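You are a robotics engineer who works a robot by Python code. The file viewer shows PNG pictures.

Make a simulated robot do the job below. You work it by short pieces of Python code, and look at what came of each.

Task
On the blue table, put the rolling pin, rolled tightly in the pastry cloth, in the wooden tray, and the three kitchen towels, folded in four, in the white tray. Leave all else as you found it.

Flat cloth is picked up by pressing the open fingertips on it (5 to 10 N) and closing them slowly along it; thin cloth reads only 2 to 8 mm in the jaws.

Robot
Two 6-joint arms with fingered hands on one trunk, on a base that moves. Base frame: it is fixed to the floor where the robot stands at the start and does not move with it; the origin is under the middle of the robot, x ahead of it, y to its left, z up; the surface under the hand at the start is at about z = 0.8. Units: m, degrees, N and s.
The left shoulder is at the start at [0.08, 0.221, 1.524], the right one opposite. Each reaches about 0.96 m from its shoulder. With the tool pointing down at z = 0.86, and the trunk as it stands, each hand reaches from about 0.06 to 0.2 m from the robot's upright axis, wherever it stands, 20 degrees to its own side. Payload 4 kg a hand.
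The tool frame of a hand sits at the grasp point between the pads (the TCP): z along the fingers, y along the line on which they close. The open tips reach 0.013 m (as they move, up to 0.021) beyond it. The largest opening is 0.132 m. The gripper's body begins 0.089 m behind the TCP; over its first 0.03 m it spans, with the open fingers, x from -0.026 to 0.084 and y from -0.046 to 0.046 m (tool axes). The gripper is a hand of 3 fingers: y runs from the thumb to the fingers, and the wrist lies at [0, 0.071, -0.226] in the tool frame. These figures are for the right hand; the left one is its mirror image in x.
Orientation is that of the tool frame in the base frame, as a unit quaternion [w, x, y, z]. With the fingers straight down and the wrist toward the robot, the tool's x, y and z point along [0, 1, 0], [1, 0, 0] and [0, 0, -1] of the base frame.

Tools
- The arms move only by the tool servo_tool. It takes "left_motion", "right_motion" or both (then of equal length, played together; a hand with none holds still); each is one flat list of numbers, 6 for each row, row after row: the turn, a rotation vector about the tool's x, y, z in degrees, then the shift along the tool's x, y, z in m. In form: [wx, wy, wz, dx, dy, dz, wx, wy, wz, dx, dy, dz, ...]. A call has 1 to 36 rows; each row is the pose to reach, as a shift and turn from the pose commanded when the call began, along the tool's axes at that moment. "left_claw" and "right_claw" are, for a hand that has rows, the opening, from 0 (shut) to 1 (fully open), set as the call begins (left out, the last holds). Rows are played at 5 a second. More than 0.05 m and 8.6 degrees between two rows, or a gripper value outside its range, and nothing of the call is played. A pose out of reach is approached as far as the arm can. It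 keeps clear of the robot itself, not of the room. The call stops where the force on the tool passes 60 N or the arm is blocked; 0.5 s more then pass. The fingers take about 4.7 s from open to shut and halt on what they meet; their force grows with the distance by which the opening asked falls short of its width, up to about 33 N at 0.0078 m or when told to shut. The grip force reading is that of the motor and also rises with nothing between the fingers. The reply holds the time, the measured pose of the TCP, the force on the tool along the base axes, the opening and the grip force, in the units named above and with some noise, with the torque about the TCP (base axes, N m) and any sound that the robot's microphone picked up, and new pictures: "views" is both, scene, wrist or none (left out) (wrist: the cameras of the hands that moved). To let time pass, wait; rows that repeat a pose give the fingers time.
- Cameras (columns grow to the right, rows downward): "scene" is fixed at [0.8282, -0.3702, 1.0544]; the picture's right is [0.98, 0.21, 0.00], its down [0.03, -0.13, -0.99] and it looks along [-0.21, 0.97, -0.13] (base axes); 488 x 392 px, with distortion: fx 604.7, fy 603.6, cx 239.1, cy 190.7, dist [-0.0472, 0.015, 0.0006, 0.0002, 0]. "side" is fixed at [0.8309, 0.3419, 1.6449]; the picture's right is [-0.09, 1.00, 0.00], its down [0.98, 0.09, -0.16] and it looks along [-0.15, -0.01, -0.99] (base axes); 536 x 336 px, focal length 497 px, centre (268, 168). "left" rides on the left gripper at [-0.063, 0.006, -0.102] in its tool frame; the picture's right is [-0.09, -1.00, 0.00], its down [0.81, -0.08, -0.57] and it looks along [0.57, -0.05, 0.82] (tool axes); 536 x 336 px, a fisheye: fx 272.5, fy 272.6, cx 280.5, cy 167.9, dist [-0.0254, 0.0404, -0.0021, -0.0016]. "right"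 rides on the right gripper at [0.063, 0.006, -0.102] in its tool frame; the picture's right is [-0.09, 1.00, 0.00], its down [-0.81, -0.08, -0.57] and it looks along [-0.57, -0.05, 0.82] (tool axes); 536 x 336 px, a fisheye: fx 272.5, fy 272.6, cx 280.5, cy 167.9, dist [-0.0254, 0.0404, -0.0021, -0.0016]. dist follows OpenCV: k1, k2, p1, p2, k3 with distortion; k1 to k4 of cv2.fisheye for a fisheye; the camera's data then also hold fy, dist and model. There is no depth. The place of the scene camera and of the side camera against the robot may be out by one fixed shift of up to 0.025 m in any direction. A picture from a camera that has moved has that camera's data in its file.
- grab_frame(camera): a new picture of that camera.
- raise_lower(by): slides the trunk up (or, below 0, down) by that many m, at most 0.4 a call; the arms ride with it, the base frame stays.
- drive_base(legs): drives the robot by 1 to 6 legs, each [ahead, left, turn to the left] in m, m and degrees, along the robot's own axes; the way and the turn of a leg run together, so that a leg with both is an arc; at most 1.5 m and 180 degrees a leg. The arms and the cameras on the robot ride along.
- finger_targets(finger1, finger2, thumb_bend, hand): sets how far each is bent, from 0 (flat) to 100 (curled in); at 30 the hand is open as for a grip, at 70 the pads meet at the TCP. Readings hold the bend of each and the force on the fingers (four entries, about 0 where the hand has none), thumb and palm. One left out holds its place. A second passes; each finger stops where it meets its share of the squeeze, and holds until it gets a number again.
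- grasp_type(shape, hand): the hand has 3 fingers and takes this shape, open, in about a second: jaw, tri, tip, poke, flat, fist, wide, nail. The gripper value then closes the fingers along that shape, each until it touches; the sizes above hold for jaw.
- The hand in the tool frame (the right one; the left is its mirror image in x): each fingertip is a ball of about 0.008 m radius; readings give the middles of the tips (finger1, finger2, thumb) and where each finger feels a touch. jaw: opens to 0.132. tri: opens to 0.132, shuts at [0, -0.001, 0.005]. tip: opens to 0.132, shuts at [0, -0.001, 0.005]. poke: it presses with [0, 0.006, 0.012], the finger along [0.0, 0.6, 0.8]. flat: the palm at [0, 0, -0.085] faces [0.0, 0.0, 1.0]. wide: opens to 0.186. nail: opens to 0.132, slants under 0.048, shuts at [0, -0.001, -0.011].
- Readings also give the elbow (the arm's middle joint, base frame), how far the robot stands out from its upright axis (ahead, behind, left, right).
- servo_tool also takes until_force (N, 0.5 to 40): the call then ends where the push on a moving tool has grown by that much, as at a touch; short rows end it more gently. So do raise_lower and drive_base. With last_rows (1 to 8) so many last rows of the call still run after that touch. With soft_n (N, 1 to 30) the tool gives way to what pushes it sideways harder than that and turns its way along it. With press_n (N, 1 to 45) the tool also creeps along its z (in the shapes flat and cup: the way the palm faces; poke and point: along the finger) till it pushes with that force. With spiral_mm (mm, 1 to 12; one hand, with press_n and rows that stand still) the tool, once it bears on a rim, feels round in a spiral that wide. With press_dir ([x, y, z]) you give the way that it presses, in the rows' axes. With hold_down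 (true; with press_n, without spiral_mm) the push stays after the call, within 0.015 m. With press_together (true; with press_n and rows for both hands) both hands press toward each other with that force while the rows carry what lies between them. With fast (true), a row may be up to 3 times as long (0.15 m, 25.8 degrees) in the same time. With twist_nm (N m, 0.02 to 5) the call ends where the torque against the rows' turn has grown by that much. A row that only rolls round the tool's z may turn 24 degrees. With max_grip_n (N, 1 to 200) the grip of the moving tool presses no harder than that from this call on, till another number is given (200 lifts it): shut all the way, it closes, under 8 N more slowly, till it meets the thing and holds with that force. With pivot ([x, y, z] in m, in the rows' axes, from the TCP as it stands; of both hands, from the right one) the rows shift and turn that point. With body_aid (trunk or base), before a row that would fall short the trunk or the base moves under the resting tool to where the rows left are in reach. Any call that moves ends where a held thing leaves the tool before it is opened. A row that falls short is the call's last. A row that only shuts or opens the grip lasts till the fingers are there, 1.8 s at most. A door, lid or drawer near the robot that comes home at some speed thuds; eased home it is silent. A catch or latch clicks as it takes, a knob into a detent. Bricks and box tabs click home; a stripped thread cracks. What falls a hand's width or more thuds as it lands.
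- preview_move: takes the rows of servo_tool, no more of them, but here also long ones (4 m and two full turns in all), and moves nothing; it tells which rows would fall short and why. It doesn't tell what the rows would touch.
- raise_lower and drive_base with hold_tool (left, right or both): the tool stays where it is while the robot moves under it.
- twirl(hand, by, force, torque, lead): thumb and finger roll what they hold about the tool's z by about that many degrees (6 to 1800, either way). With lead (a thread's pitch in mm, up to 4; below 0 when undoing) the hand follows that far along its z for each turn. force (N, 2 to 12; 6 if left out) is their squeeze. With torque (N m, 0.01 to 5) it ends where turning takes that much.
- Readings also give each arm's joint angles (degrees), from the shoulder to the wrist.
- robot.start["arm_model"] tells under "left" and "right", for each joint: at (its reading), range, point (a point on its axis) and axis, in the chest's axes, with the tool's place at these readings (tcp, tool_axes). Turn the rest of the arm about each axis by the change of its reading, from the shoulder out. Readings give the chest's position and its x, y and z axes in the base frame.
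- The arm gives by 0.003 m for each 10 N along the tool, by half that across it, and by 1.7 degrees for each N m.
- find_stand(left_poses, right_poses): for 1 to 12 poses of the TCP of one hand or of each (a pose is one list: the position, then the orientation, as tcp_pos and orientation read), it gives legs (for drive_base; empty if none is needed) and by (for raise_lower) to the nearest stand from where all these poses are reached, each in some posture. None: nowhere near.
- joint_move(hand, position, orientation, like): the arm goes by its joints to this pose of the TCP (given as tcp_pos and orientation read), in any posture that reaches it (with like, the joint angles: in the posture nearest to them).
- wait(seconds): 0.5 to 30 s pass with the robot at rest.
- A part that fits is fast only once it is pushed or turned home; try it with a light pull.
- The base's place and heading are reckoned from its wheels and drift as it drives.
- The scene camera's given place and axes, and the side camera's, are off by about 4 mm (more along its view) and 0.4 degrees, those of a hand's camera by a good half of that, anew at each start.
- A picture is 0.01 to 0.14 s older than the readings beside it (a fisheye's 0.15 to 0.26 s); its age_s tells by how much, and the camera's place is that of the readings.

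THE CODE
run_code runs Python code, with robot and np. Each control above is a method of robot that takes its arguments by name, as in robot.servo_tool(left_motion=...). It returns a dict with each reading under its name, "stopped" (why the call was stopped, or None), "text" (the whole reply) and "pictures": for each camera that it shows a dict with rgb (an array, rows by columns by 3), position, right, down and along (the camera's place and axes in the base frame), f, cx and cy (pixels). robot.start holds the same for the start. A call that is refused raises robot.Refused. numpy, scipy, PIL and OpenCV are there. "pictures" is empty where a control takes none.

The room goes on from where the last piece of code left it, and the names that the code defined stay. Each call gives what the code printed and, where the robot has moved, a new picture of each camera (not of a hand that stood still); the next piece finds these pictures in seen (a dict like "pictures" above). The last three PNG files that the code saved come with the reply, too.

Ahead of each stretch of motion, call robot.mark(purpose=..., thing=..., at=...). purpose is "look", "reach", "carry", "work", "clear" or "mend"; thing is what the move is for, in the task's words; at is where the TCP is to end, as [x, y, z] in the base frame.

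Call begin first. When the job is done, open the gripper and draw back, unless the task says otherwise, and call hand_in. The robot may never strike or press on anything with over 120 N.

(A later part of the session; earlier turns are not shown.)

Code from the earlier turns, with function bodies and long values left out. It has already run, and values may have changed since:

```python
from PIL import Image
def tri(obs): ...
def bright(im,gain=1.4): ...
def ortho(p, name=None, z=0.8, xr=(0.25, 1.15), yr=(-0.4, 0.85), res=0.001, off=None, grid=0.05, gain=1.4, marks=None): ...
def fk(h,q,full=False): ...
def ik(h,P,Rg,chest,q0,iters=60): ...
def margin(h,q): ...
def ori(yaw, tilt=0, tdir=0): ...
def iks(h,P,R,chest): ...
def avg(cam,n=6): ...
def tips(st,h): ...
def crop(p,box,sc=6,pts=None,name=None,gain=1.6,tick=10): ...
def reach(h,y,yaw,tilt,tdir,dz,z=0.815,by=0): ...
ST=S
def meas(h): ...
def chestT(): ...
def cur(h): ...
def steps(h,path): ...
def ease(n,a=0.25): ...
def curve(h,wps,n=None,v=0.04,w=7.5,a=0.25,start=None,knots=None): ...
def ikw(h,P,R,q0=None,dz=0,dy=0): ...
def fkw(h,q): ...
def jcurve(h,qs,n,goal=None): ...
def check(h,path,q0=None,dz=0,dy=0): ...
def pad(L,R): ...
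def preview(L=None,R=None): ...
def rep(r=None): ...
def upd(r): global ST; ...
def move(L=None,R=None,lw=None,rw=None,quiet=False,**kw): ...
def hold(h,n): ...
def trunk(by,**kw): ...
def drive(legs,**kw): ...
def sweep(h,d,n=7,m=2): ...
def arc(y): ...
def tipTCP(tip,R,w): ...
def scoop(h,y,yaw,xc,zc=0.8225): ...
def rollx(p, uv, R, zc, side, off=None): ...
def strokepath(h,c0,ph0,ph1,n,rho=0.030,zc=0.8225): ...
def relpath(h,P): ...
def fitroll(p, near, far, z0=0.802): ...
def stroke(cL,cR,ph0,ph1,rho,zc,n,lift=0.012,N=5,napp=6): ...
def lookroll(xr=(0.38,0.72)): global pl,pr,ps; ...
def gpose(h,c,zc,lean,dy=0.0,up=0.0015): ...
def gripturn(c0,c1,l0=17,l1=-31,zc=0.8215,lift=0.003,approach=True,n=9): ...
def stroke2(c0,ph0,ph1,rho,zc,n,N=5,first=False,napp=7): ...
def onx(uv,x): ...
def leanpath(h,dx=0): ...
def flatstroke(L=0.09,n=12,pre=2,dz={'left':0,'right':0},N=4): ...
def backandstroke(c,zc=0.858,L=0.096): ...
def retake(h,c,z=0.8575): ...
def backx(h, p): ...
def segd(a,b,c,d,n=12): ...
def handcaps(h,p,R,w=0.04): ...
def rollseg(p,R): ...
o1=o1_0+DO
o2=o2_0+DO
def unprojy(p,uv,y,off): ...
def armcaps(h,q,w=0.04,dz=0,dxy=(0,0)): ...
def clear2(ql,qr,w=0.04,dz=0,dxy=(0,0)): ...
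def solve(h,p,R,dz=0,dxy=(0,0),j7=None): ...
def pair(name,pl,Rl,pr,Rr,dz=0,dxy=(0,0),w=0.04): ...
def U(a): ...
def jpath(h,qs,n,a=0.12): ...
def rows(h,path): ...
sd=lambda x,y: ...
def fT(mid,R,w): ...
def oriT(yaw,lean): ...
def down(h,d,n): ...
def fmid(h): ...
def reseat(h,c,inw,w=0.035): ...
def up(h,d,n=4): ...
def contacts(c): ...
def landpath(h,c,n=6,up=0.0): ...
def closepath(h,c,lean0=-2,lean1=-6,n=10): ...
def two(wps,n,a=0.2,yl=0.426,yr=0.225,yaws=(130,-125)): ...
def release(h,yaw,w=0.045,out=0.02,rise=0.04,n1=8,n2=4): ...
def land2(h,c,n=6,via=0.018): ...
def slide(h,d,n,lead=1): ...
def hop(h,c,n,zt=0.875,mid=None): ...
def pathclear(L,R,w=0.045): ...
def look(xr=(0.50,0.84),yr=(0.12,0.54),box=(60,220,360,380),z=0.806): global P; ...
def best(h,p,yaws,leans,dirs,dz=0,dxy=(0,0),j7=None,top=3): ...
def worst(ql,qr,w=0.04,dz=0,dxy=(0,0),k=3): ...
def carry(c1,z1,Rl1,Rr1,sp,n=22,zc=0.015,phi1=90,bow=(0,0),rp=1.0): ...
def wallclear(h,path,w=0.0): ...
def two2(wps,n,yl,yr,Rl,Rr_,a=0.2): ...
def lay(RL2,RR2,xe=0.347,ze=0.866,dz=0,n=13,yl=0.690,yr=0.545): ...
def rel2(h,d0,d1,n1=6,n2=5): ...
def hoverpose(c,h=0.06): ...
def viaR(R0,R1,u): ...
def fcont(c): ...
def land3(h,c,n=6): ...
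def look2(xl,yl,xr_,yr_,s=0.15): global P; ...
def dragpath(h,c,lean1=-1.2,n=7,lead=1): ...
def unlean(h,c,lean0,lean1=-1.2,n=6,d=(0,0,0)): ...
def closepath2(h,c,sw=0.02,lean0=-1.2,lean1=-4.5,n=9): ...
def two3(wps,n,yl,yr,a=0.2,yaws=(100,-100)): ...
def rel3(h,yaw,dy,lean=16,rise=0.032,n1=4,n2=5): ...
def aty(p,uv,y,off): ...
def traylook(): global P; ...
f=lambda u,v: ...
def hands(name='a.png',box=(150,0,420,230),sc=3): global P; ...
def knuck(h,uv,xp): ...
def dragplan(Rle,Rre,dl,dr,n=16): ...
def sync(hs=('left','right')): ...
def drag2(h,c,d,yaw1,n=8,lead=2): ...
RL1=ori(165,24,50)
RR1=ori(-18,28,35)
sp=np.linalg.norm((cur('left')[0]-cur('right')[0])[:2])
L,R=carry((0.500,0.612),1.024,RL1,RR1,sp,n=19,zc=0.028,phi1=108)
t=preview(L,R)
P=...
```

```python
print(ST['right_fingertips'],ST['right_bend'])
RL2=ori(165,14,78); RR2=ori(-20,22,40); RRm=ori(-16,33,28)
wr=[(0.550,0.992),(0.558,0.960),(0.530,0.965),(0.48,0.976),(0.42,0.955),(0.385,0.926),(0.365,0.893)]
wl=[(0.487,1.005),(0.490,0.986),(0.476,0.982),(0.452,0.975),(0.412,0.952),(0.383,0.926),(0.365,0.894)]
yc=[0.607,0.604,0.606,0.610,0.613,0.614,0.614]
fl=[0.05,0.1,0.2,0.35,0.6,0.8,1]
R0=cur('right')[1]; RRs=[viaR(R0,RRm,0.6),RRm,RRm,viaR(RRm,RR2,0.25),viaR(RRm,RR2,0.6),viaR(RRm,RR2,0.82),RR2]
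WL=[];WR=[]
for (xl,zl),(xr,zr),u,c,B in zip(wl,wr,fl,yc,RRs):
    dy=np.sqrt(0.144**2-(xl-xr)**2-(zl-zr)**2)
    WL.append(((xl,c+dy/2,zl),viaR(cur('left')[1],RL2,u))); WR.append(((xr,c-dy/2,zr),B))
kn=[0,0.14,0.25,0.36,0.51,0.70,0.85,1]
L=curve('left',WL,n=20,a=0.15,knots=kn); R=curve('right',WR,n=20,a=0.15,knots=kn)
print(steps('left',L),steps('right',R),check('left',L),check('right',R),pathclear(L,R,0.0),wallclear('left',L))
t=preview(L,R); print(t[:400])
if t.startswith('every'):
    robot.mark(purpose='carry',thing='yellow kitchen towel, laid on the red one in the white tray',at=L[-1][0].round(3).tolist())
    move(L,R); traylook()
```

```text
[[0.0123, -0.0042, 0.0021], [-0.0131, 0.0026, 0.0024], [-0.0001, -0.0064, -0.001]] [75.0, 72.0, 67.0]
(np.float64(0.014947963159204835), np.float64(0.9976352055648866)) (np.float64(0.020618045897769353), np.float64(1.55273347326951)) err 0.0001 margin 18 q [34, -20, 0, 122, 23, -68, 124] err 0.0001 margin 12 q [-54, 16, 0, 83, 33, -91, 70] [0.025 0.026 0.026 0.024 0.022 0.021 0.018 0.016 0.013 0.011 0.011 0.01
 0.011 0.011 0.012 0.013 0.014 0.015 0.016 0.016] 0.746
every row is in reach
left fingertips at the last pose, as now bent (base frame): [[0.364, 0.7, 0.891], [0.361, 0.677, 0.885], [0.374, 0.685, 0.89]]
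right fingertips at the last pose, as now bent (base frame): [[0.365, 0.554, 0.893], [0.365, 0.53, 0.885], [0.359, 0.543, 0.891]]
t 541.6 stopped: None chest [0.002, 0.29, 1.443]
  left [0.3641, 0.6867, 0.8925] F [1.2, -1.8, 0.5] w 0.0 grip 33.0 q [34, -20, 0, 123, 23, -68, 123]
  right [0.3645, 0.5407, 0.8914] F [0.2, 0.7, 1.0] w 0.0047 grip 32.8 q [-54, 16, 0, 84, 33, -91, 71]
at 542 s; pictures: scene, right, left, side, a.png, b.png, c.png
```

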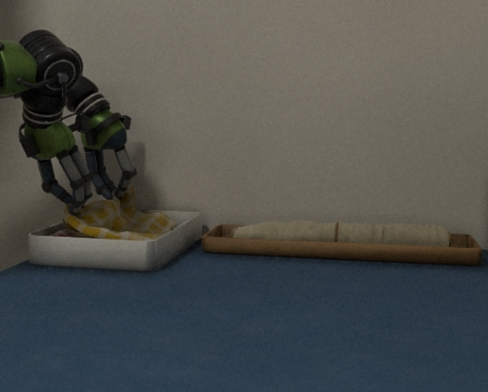

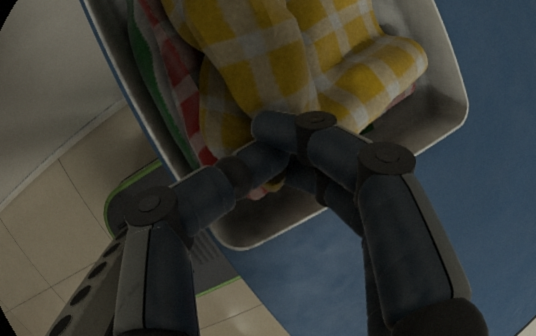

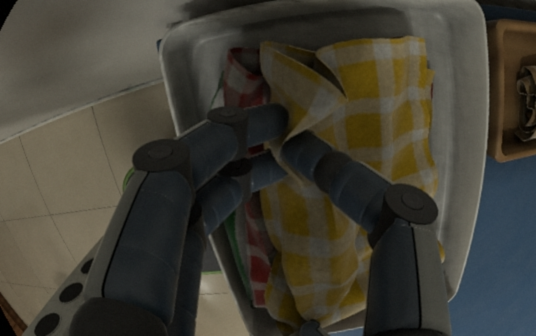

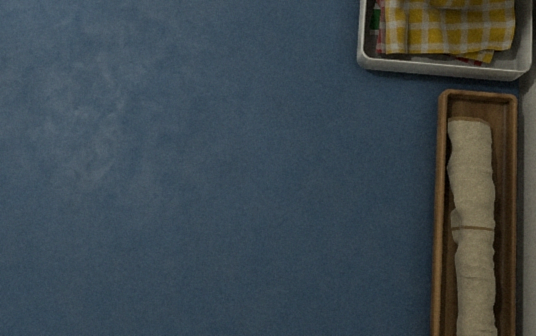

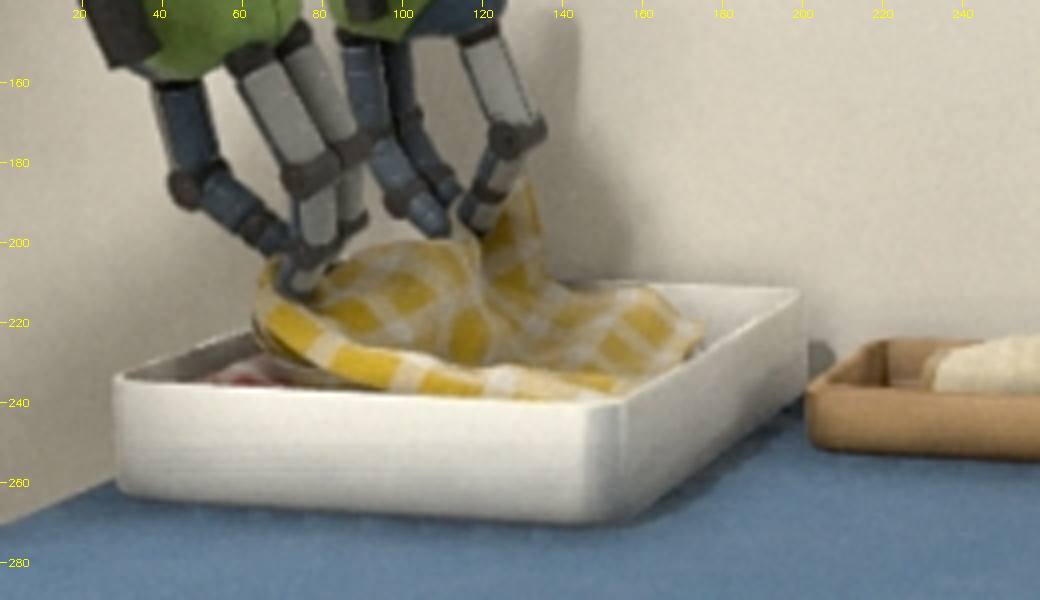

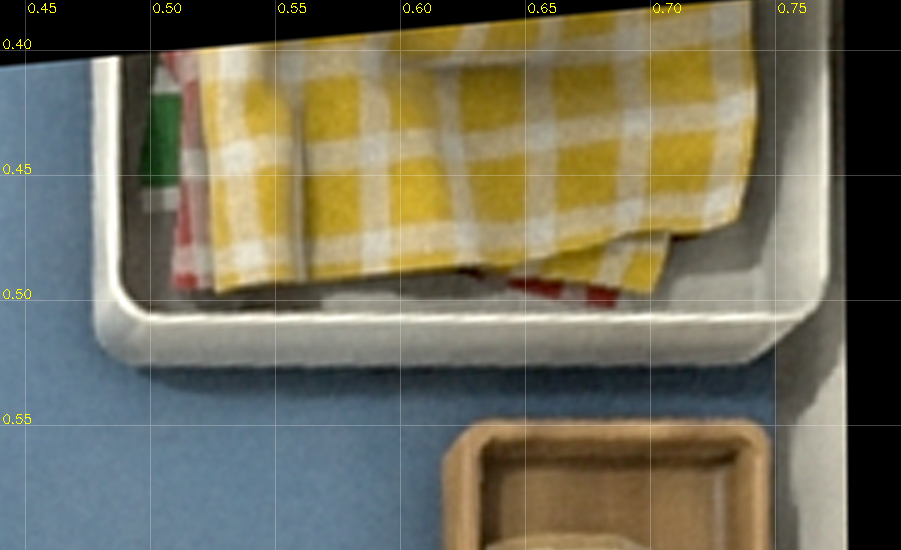

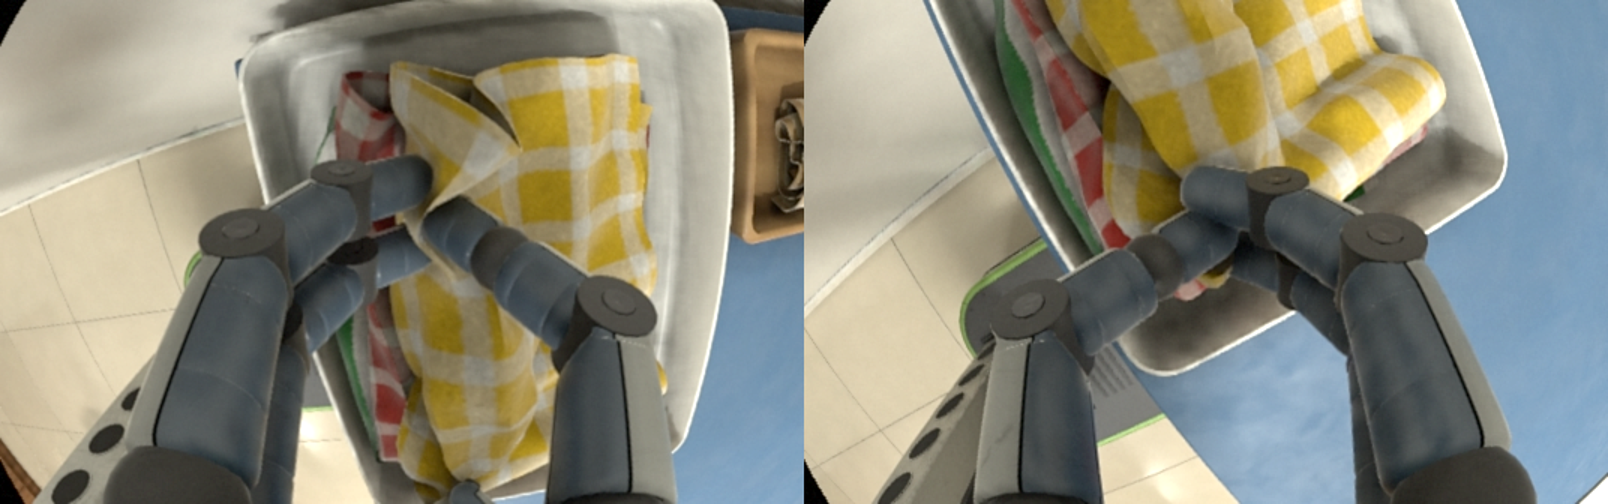

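```python
pl,Rl=cur('left'); pr,Rr=cur('right')
L=curve('left',[(pl+[-0.006,0,-0.011],Rl)],n=3); R=curve('right',[(pr+[-0.004,-0.002,-0.012],Rr)],n=3)
t=preview(L,R); assert t.startswith('every'),t
move(L,R)
L=rel2('left',[-0.008,0,0.0],[0.008,0,0.06],n1=7); R=rel2('right',[0.0,0,0],[0.015,0,0.06],n1=7)
t=preview(L,R); assert t.startswith('every'),t
robot.mark(purpose='clear',thing='yellow kitchen towel in the white tray',at=L[-1][0].round(3).tolist())
move(L,R,lw=0.028,rw=0.028)
traylook()
```

```text
t 542.7 stopped: None chest [0.002, 0.29, 1.443]
  left [0.3584, 0.6869, 0.8814] F [1.1, -1.2, 0.6] w 0.0 grip 33.5 q [35, -21, 0, 121, 24, -66, 122]
  right [0.3604, 0.5394, 0.8793] F [0.3, 0.2, 1.0] w 0.0047 grip 32.6 q [-54, 15, 0, 83, 33, -90, 70]
t 545.5 stopped: None chest [0.002, 0.291, 1.443]
  left [0.3582, 0.6861, 0.9412] F [0.9, -1.4, -0.5] w 0.0289 grip 0.0 q [35, -20, 0, 130, 22, -76, 126]
  right [0.3754, 0.5392, 0.9394] F [-0.1, 0.0, 0.2] w 0.0283 grip 0.1 q [-53, 18, 0, 90, 34, -98, 74]
at 546 s; pictures: scene, right, left, side, a.png, b.png, c.png
```

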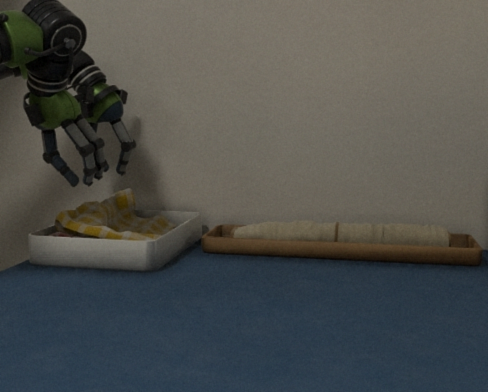

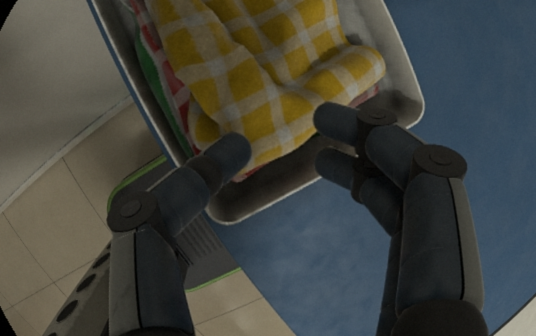

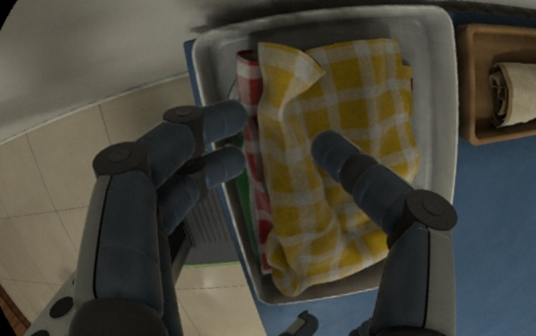

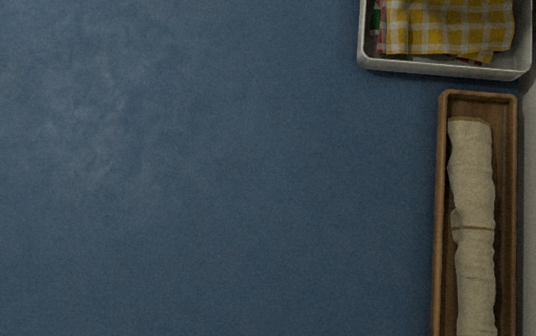

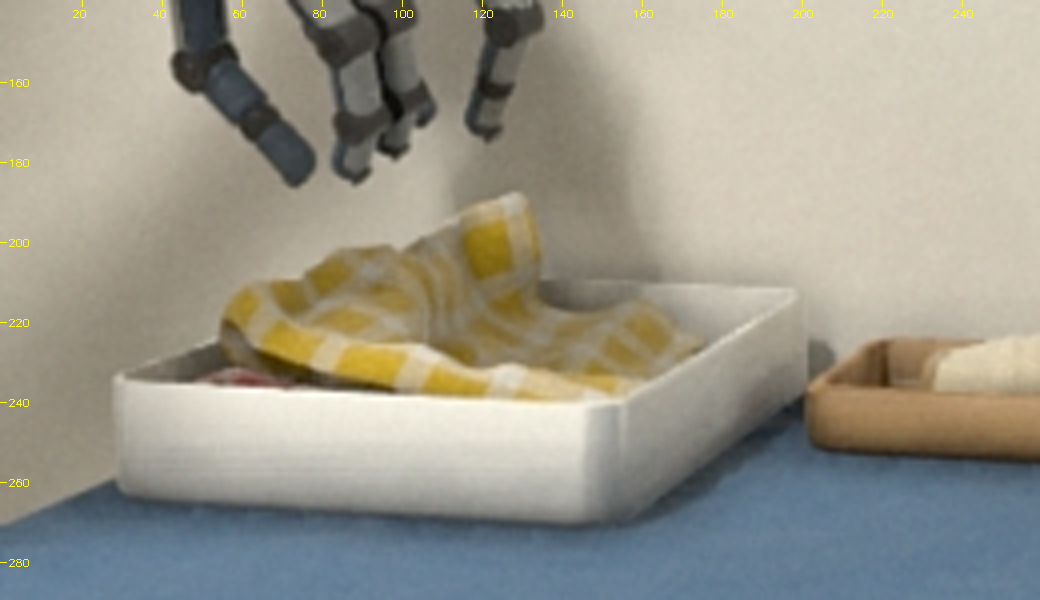

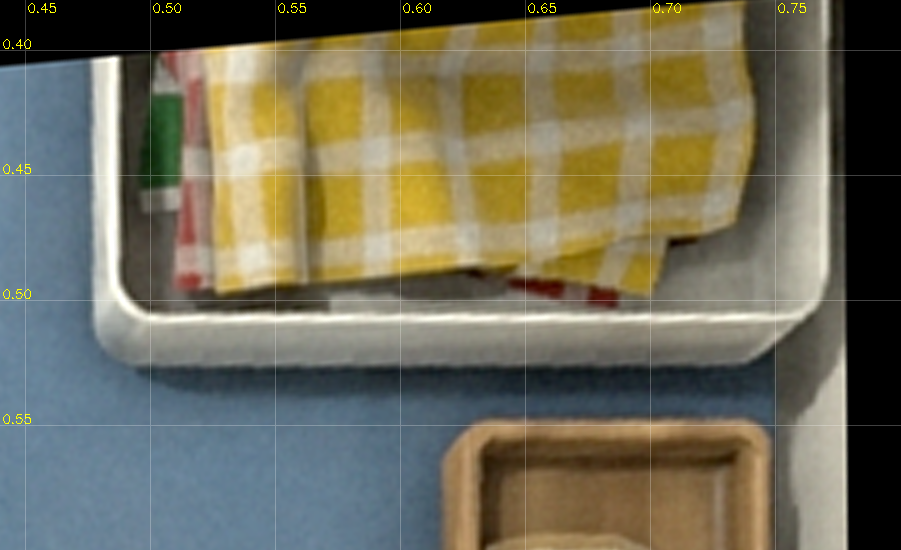

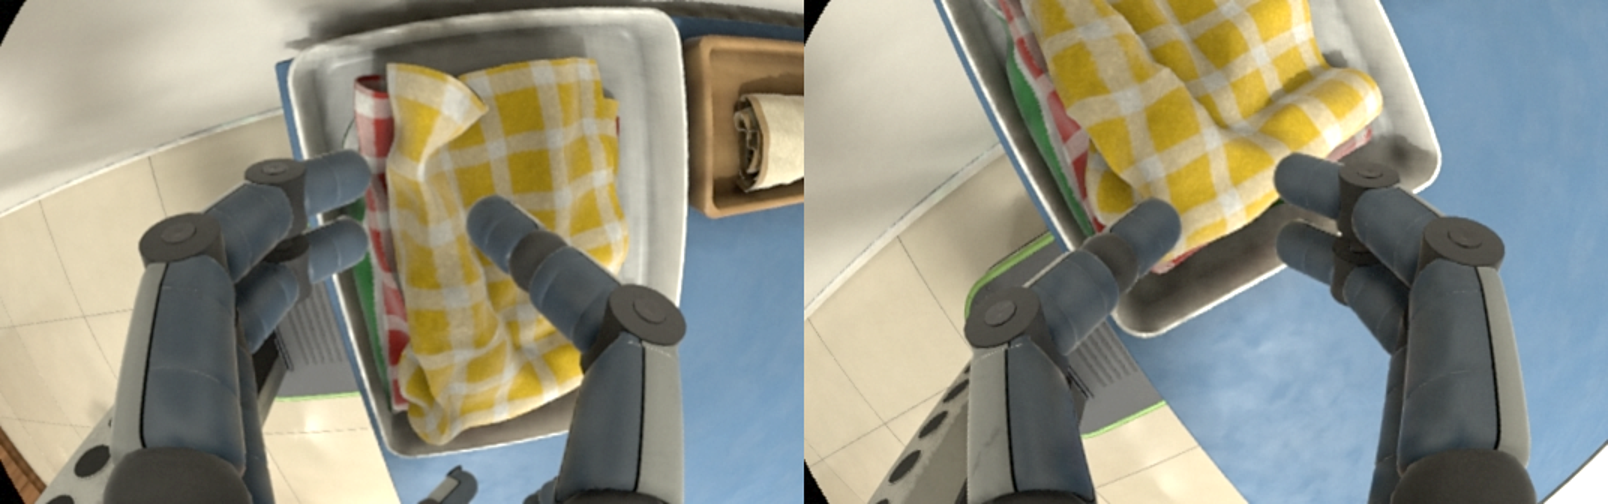

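```python
print(tri([(P['scene'],(129,188),o2),(P['left'],(316,66))]))
Rs=ori(165,20,80); off=Rs@np.array([0,0.022,0.005]); R0=cur('left')[1]
fp=[(0.392,0.700,0.928),(0.430,0.706,0.902),(0.428,0.707,0.874),(0.39,0.707,0.872),(0.362,0.707,0.868),(0.354,0.707,0.850)]
L=curve('left',[(np.array(q)-off,viaR(R0,Rs,u)) for q,u in zip(fp,(0.7,1,1,1,1,1))],n=17,a=0.12,knots=[0,0.2,0.38,0.52,0.7,0.85,1])
pr,R1=cur('right'); Rrest=ori(-45,20,10)
R=curve('right',[((0.39,0.45,0.985),viaR(R1,Rrest,0.25)),((0.36,0.12,1.0),Rrest)],n=17,a=0.2)
print(check('left',L),check('right',R),pathclear(L,R,0.028),wallclear('left',L,0.028),steps('left',L),steps('right',R))
t=preview(L,R); print(t)
```

```text
(array([0.3840408 , 0.72030768, 0.89451026]), [np.float64(0.0015578893819613792), np.float64(0.0015578893819612478)])
err 0.0001 margin 18 q [31, -20, 0, 115, 19, -56, 121] err 0.0912 margin 0 q [4, -14, 0, 138, 40, -115, 61] [0.025 0.033 0.043 0.064 0.092 0.121 0.147 0.175 0.202 0.226 0.253 0.279
 0.292 0.285 0.279 0.274 0.272] 0.747 (np.float64(0.019530896915383837), np.float64(1.3589217095657733)) (np.float64(0.031315683238826664), np.float64(1.8735419071777966))
right hand would fall short: row 10, 11, 12, 13, 14, 15, 16, 17 (row 10: joint 5 at its end (1 is at the shoulder); short by 0.019 m and 1.0 degrees; the last pose is in reach with the trunk moved by 0.1 m; with body_aid the robot looks for a place from which the rows are in reach)
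left fingertips at the last pose, as now bent (base frame): [[0.356, 0.719, 0.853], [0.35, 0.697, 0.845], [0.398, 0.696, 0.848]]
right fingertips at the last pose, as now bent (base frame): [[0.384, 0.112, 1.001], [0.369, 0.096, 0.995], [0.346, 0.136, 0.99]]
at 546 s; pictures: scene, side
```

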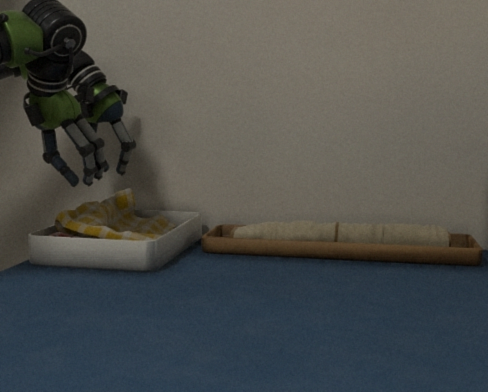

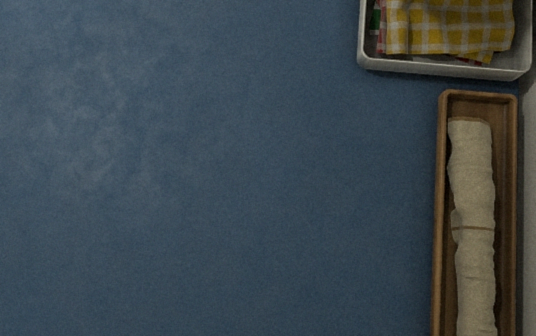

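```python
Rrest=ori(-90,26,0)
R=curve('right',[((0.40,0.45,0.975),viaR(R1,Rrest,0.3)),((0.42,0.15,0.99),Rrest)],n=17,a=0.2)
print(check('right',R),pathclear(L,R,0.028).min(),steps('right',R))
t=preview(L,R); assert t.startswith('every'),t
robot.mark(purpose='work',thing='yellow kitchen towel, smooth its fold in the white tray',at=L[-1][0].round(3).tolist())
move(L,R)
traylook()
```

```text
err 0.0001 margin 13 q [-3, -18, 0, 134, 39, -89, 92] 0.025 (np.float64(0.03010436812086056), np.float64(5.2955330379633185))
t 550.2 stopped: None chest [0.002, 0.289, 1.443]
  left [0.3744, 0.7008, 0.8523] F [1.4, -1.3, 0.6] w 0.0289 grip 0.1 q [32, -20, 0, 115, 18, -56, 121]
  right [0.42, 0.1495, 0.9879] F [0.1, 0.5, 0.9] w 0.0283 grip 0.1 q [-2, -19, 0, 135, 39, -89, 92]
at 550 s; pictures: scene, right, left, side, a.png, b.png, c.png
```

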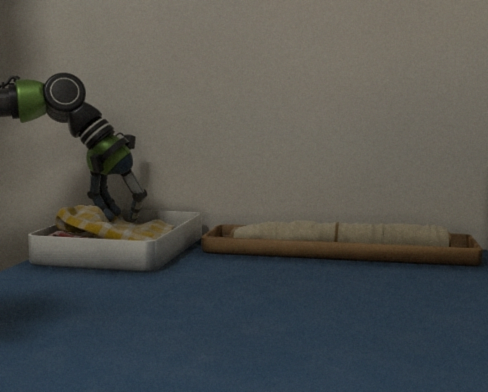

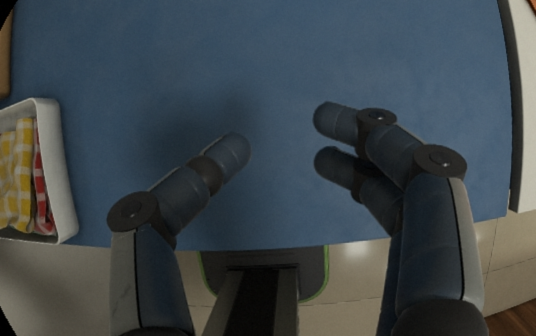

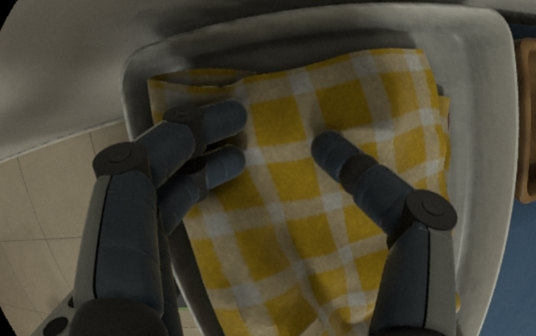

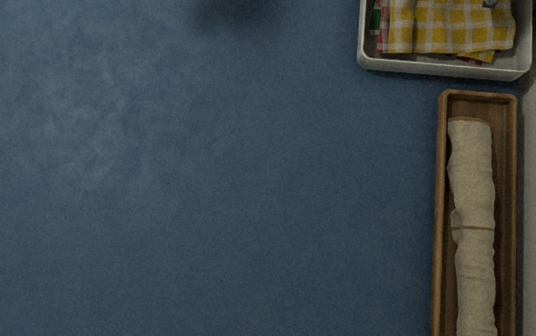

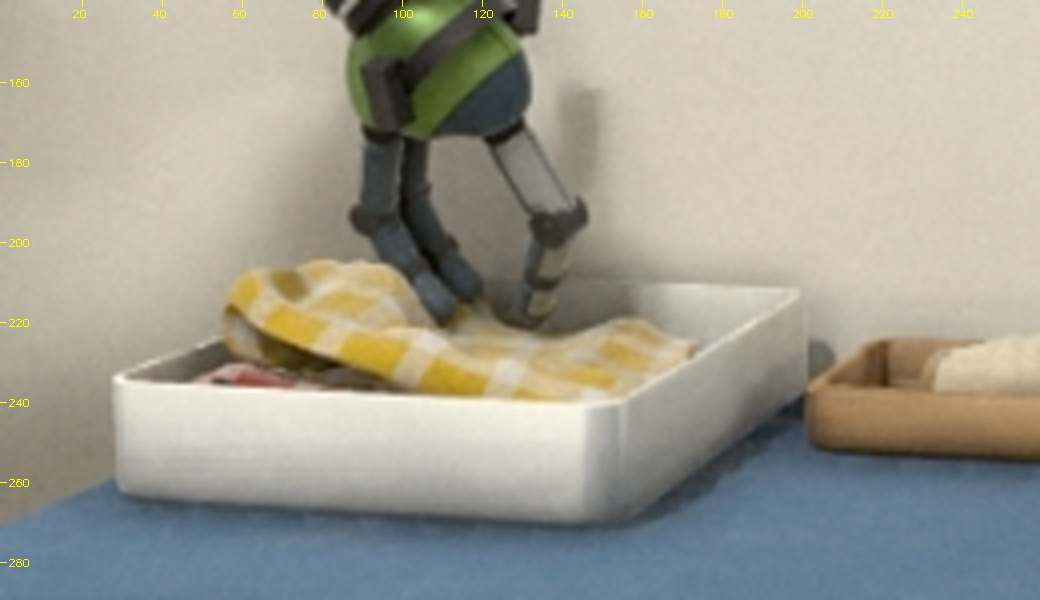

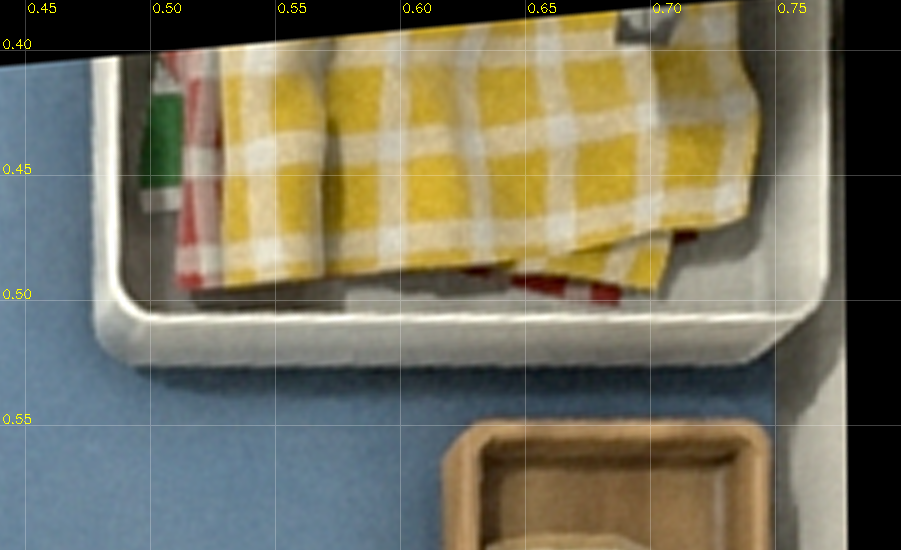

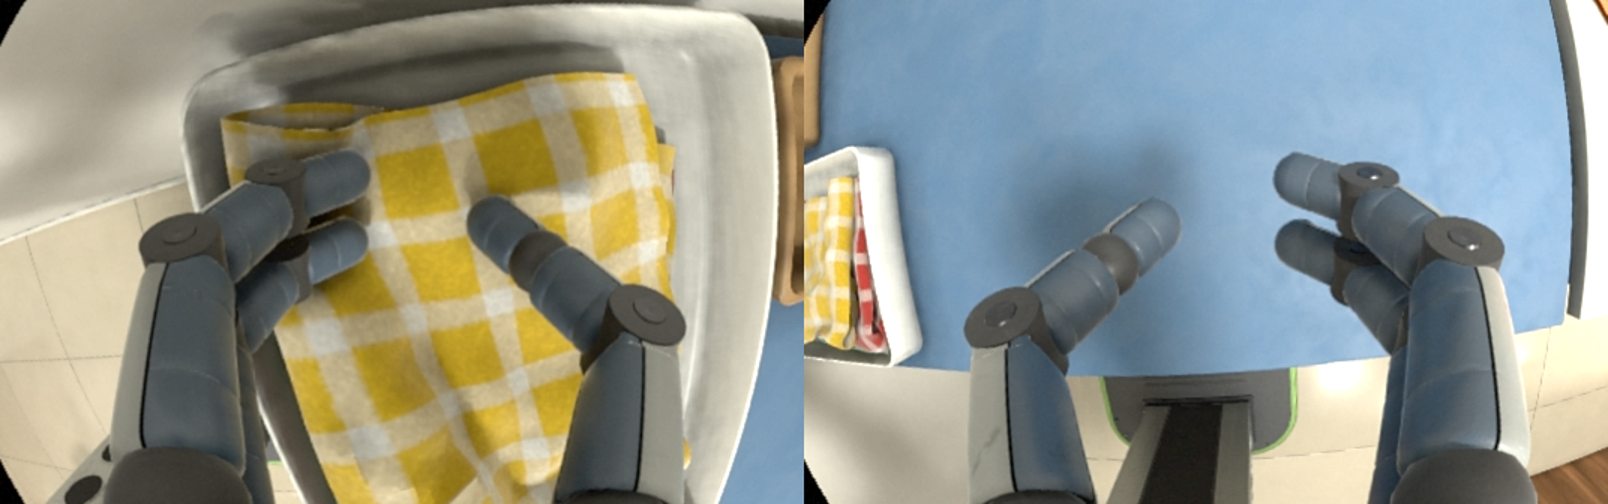

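```python
p,R0=cur('left')
L=curve('left',[(p+[0.002,-0.002,0.04],R0),((0.40,0.62,0.99),ori(160,22,55))],n=9,a=0.2)
t=preview(L); assert t.startswith('every'),t
robot.mark(purpose='clear',thing='kitchen towels in the white tray',at=[0.42,0.40,0.99])
move(L,None,lw=0.05)
traylook()
```

```text
Traceback (most recent call last):
  File "code213", line 3, in <module>
    t=preview(L); assert t.startswith('every'),t
                         ~~~~~~~~~~~~^^^^^^^^^
AssertionError: left hand would fall short: row 9 (row 9: the arm would meet the robot's body; short by 0.011 m and 1.0 degrees; the last pose is in reach with the trunk moved by -0.05 m; with body_aid the robot looks for a place from which the rows are in reach)
left fingertips at the last pose, as now bent (base frame): [[0.383, 0.64, 0.986], [0.376, 0.619, 0.977], [0.422, 0.613, 0.987]]
at 550 s; pictures: scene, side
```

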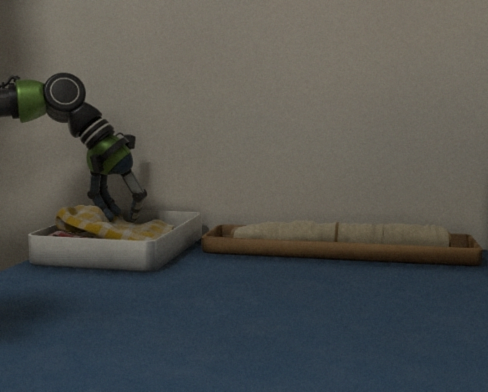

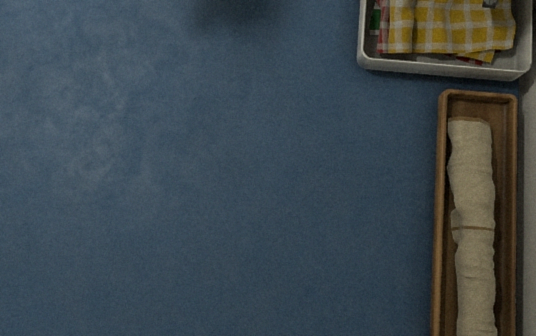

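```python
p,R0=cur('left')
L=curve('left',[(p+[0.002,-0.002,0.04],R0),((0.43,0.62,0.985),ori(155,13,60))],n=9,a=0.2)
t=preview(L); assert t.startswith('every'),t
robot.mark(purpose='clear',thing='kitchen towels in the white tray',at=[0.44,0.40,1.0])
move(L,None,lw=0.06)
traylook()
ortho(P['left'],'b.png',z=0.86,xr=(0.27,0.55),yr=(0.45,0.80),res=0.00035,grid=0.05,gain=2)
```

```text
t 552.4 stopped: None chest [0.002, 0.289, 1.443]
  left [0.4296, 0.6198, 0.9829] F [0.8, -0.7, 0.1] w 0.0593 grip 0.0 q [20, -12, 0, 131, 20, -81, 134]
  right [0.4204, 0.1496, 0.9877] F [-0.3, 0.6, 1.0] w 0.0283 grip 0.1 q [-2, -19, 0, 135, 39, -89, 92]
at 552 s; pictures: scene, left, side, a.png, c.png, b.png
```

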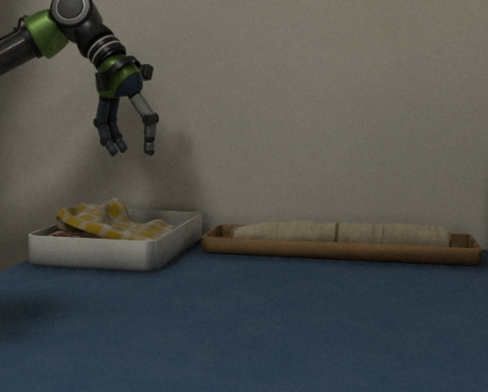

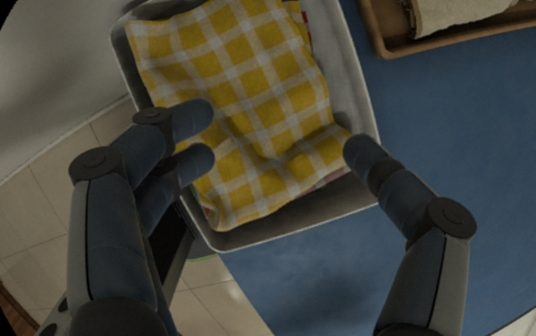

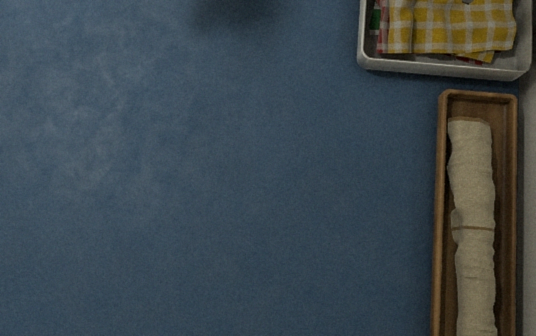

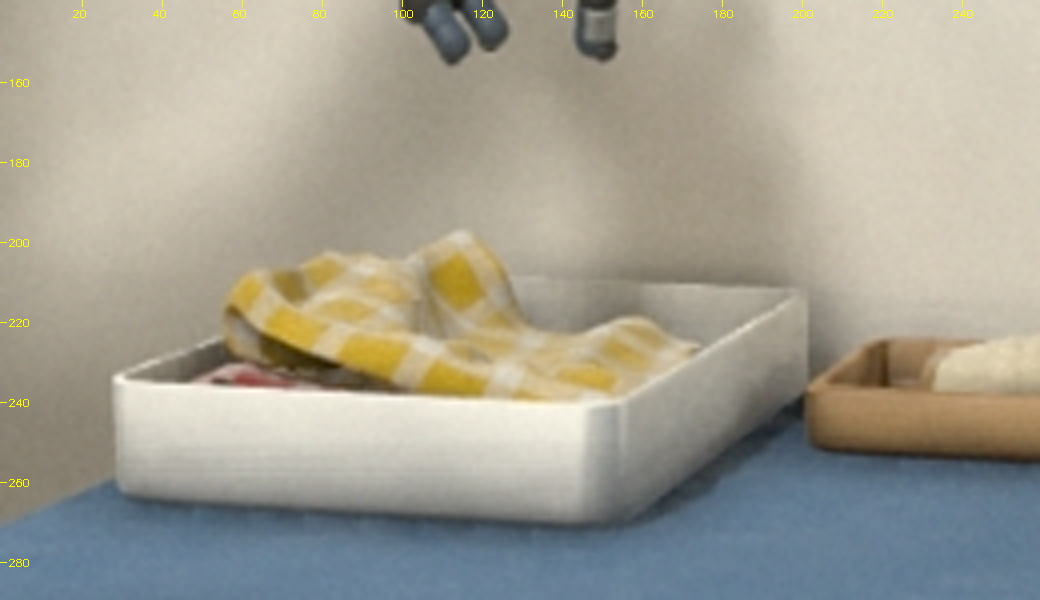

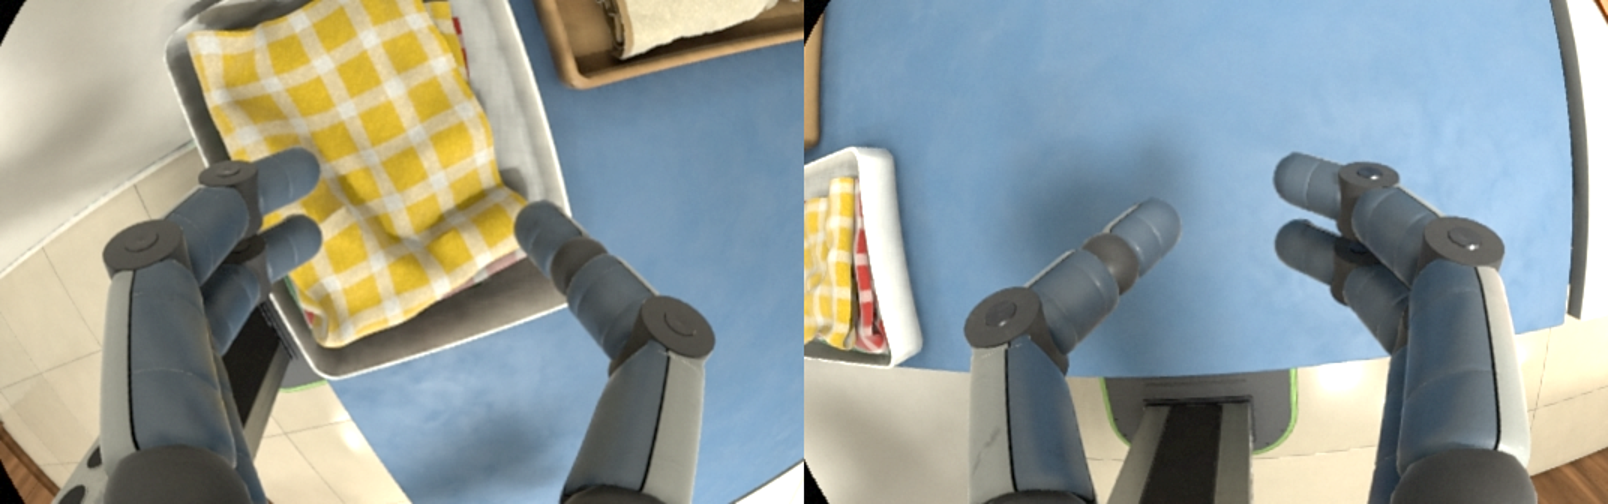

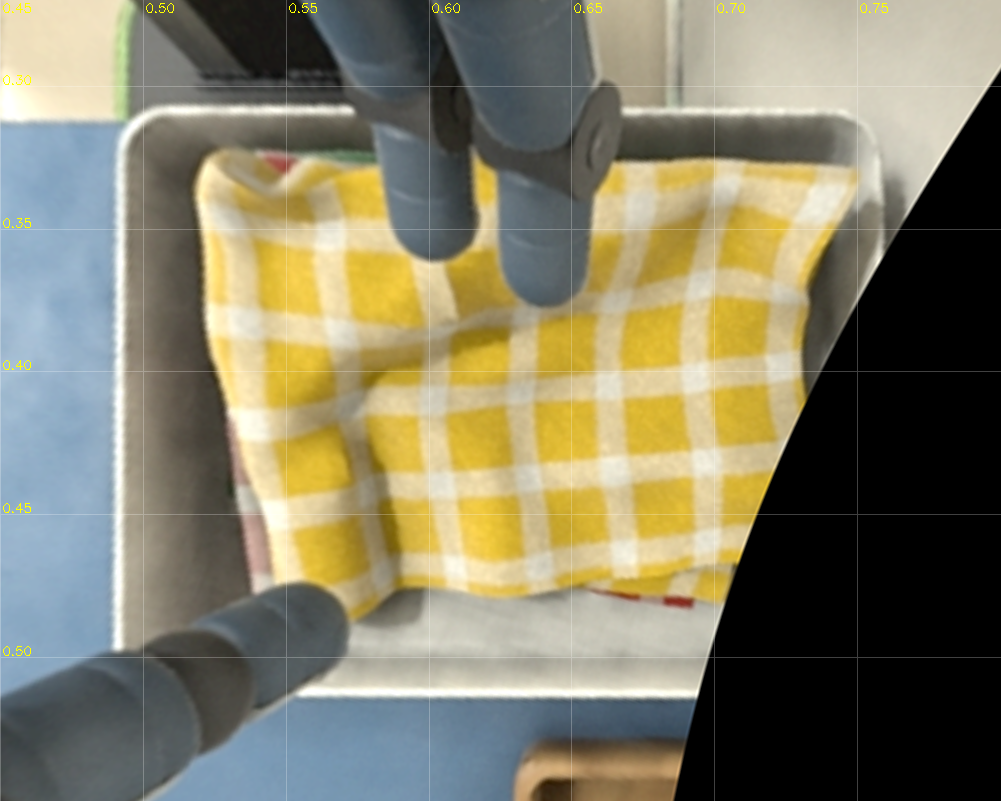

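```python
p,R0=cur('left'); Rrest=ori(95,24,0)
L=curve('left',[((0.445,0.52,1.0),viaR(R0,Rrest,0.5)),((0.43,0.41,1.0),Rrest)],n=14,a=0.2)
R=hold('right',14)
print(check('left',L),pathclear(L,R,0.10).min())
t=preview(L,R); print(t[:300]); assert t.startswith('every')
robot.mark(purpose='clear',thing='kitchen towels in the white tray',at=[0.43,0.41,1.0])
move(L,R,lw=0.10,rw=0.10)
P={c:avg(c,8) for c in ['left','right','scene','side']}
crop(P['scene'],(0,170,488,300),3,name='a.png',gain=2,tick=20)
ortho(P['side'],'b.png',z=0.835,xr=(0.38,1.0),yr=(0.44,0.80),res=0.0006,off=o1,grid=0.05,gain=1.8)
```

```text
err 0.0001 margin 13 q [-6, -15, 0, 134, 37, -87, 101] 0.075
every row is in reach
left fingertips at the last pose, as now bent (base frame): [[0.439, 0.448, 0.996], [0.417, 0.446, 0.986], [0.434, 0.371, 0.994]]
right fingertips at the last pose, as now bent (base frame): [[0.433, 0.127, 0.989], [0.411, 0.127, 0.978], [0.422, 0.172, 0.984]]
t 555.7 stopped: None chest [0.002, 0.289, 1.443]
  left [0.4293, 0.4096, 0.9966] F [0.7, 0.7, 0.7] w 0.1001 grip 0.1 q [-7, -16, 0, 134, 36, -86, 101]
  right [0.4202, 0.1493, 0.9878] F [-0.1, 0.4, 0.9] w 0.1011 grip 0.1 q [-2, -19, 0, 135, 39, -89, 92]
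at 556 s; pictures: scene, right, left, side, a.png, b.png
```

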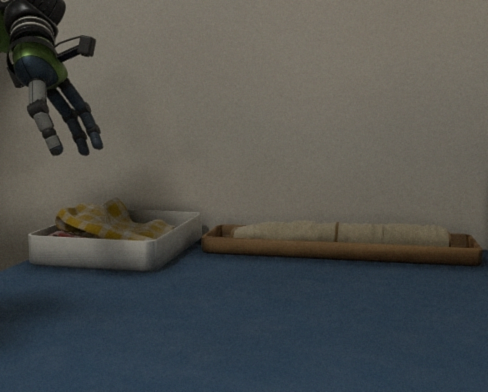

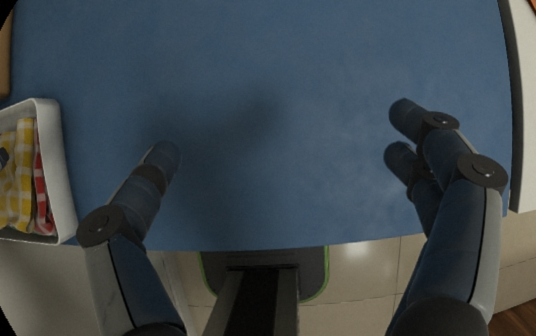

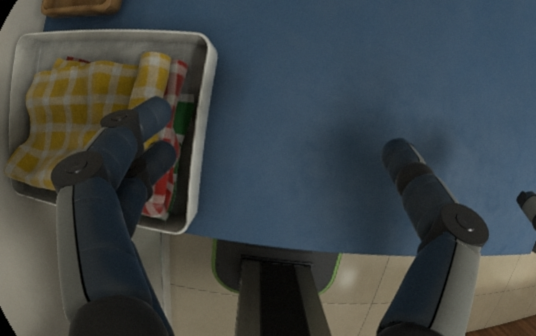

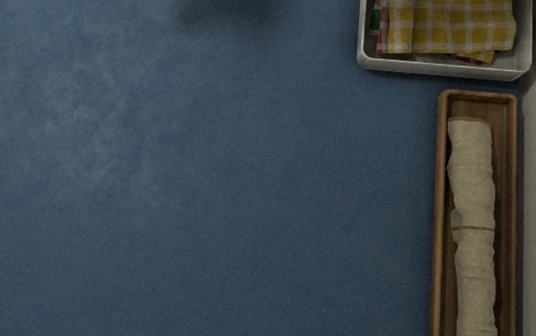

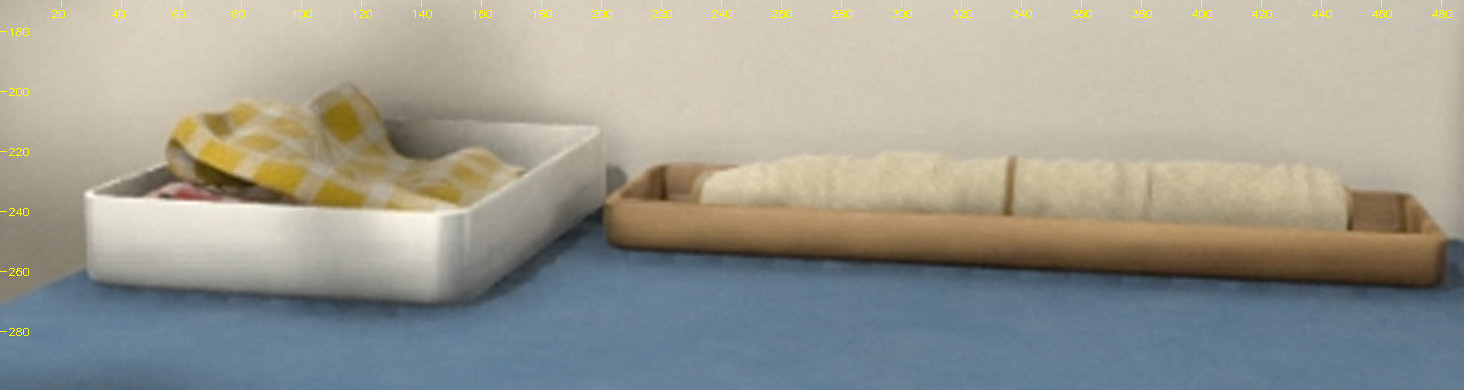

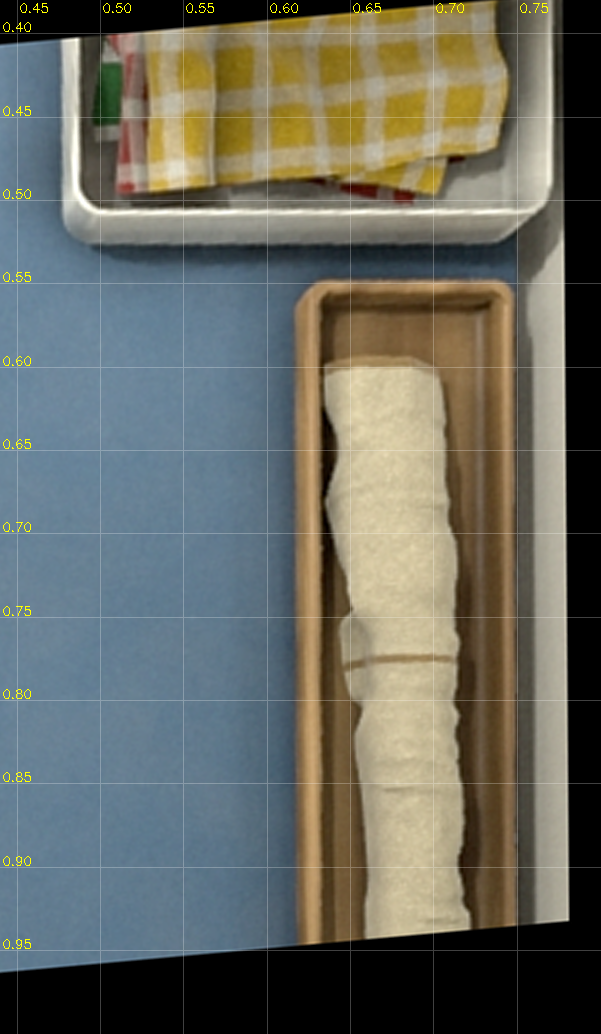

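Request:
hand_in()

```text
Handed in.
```

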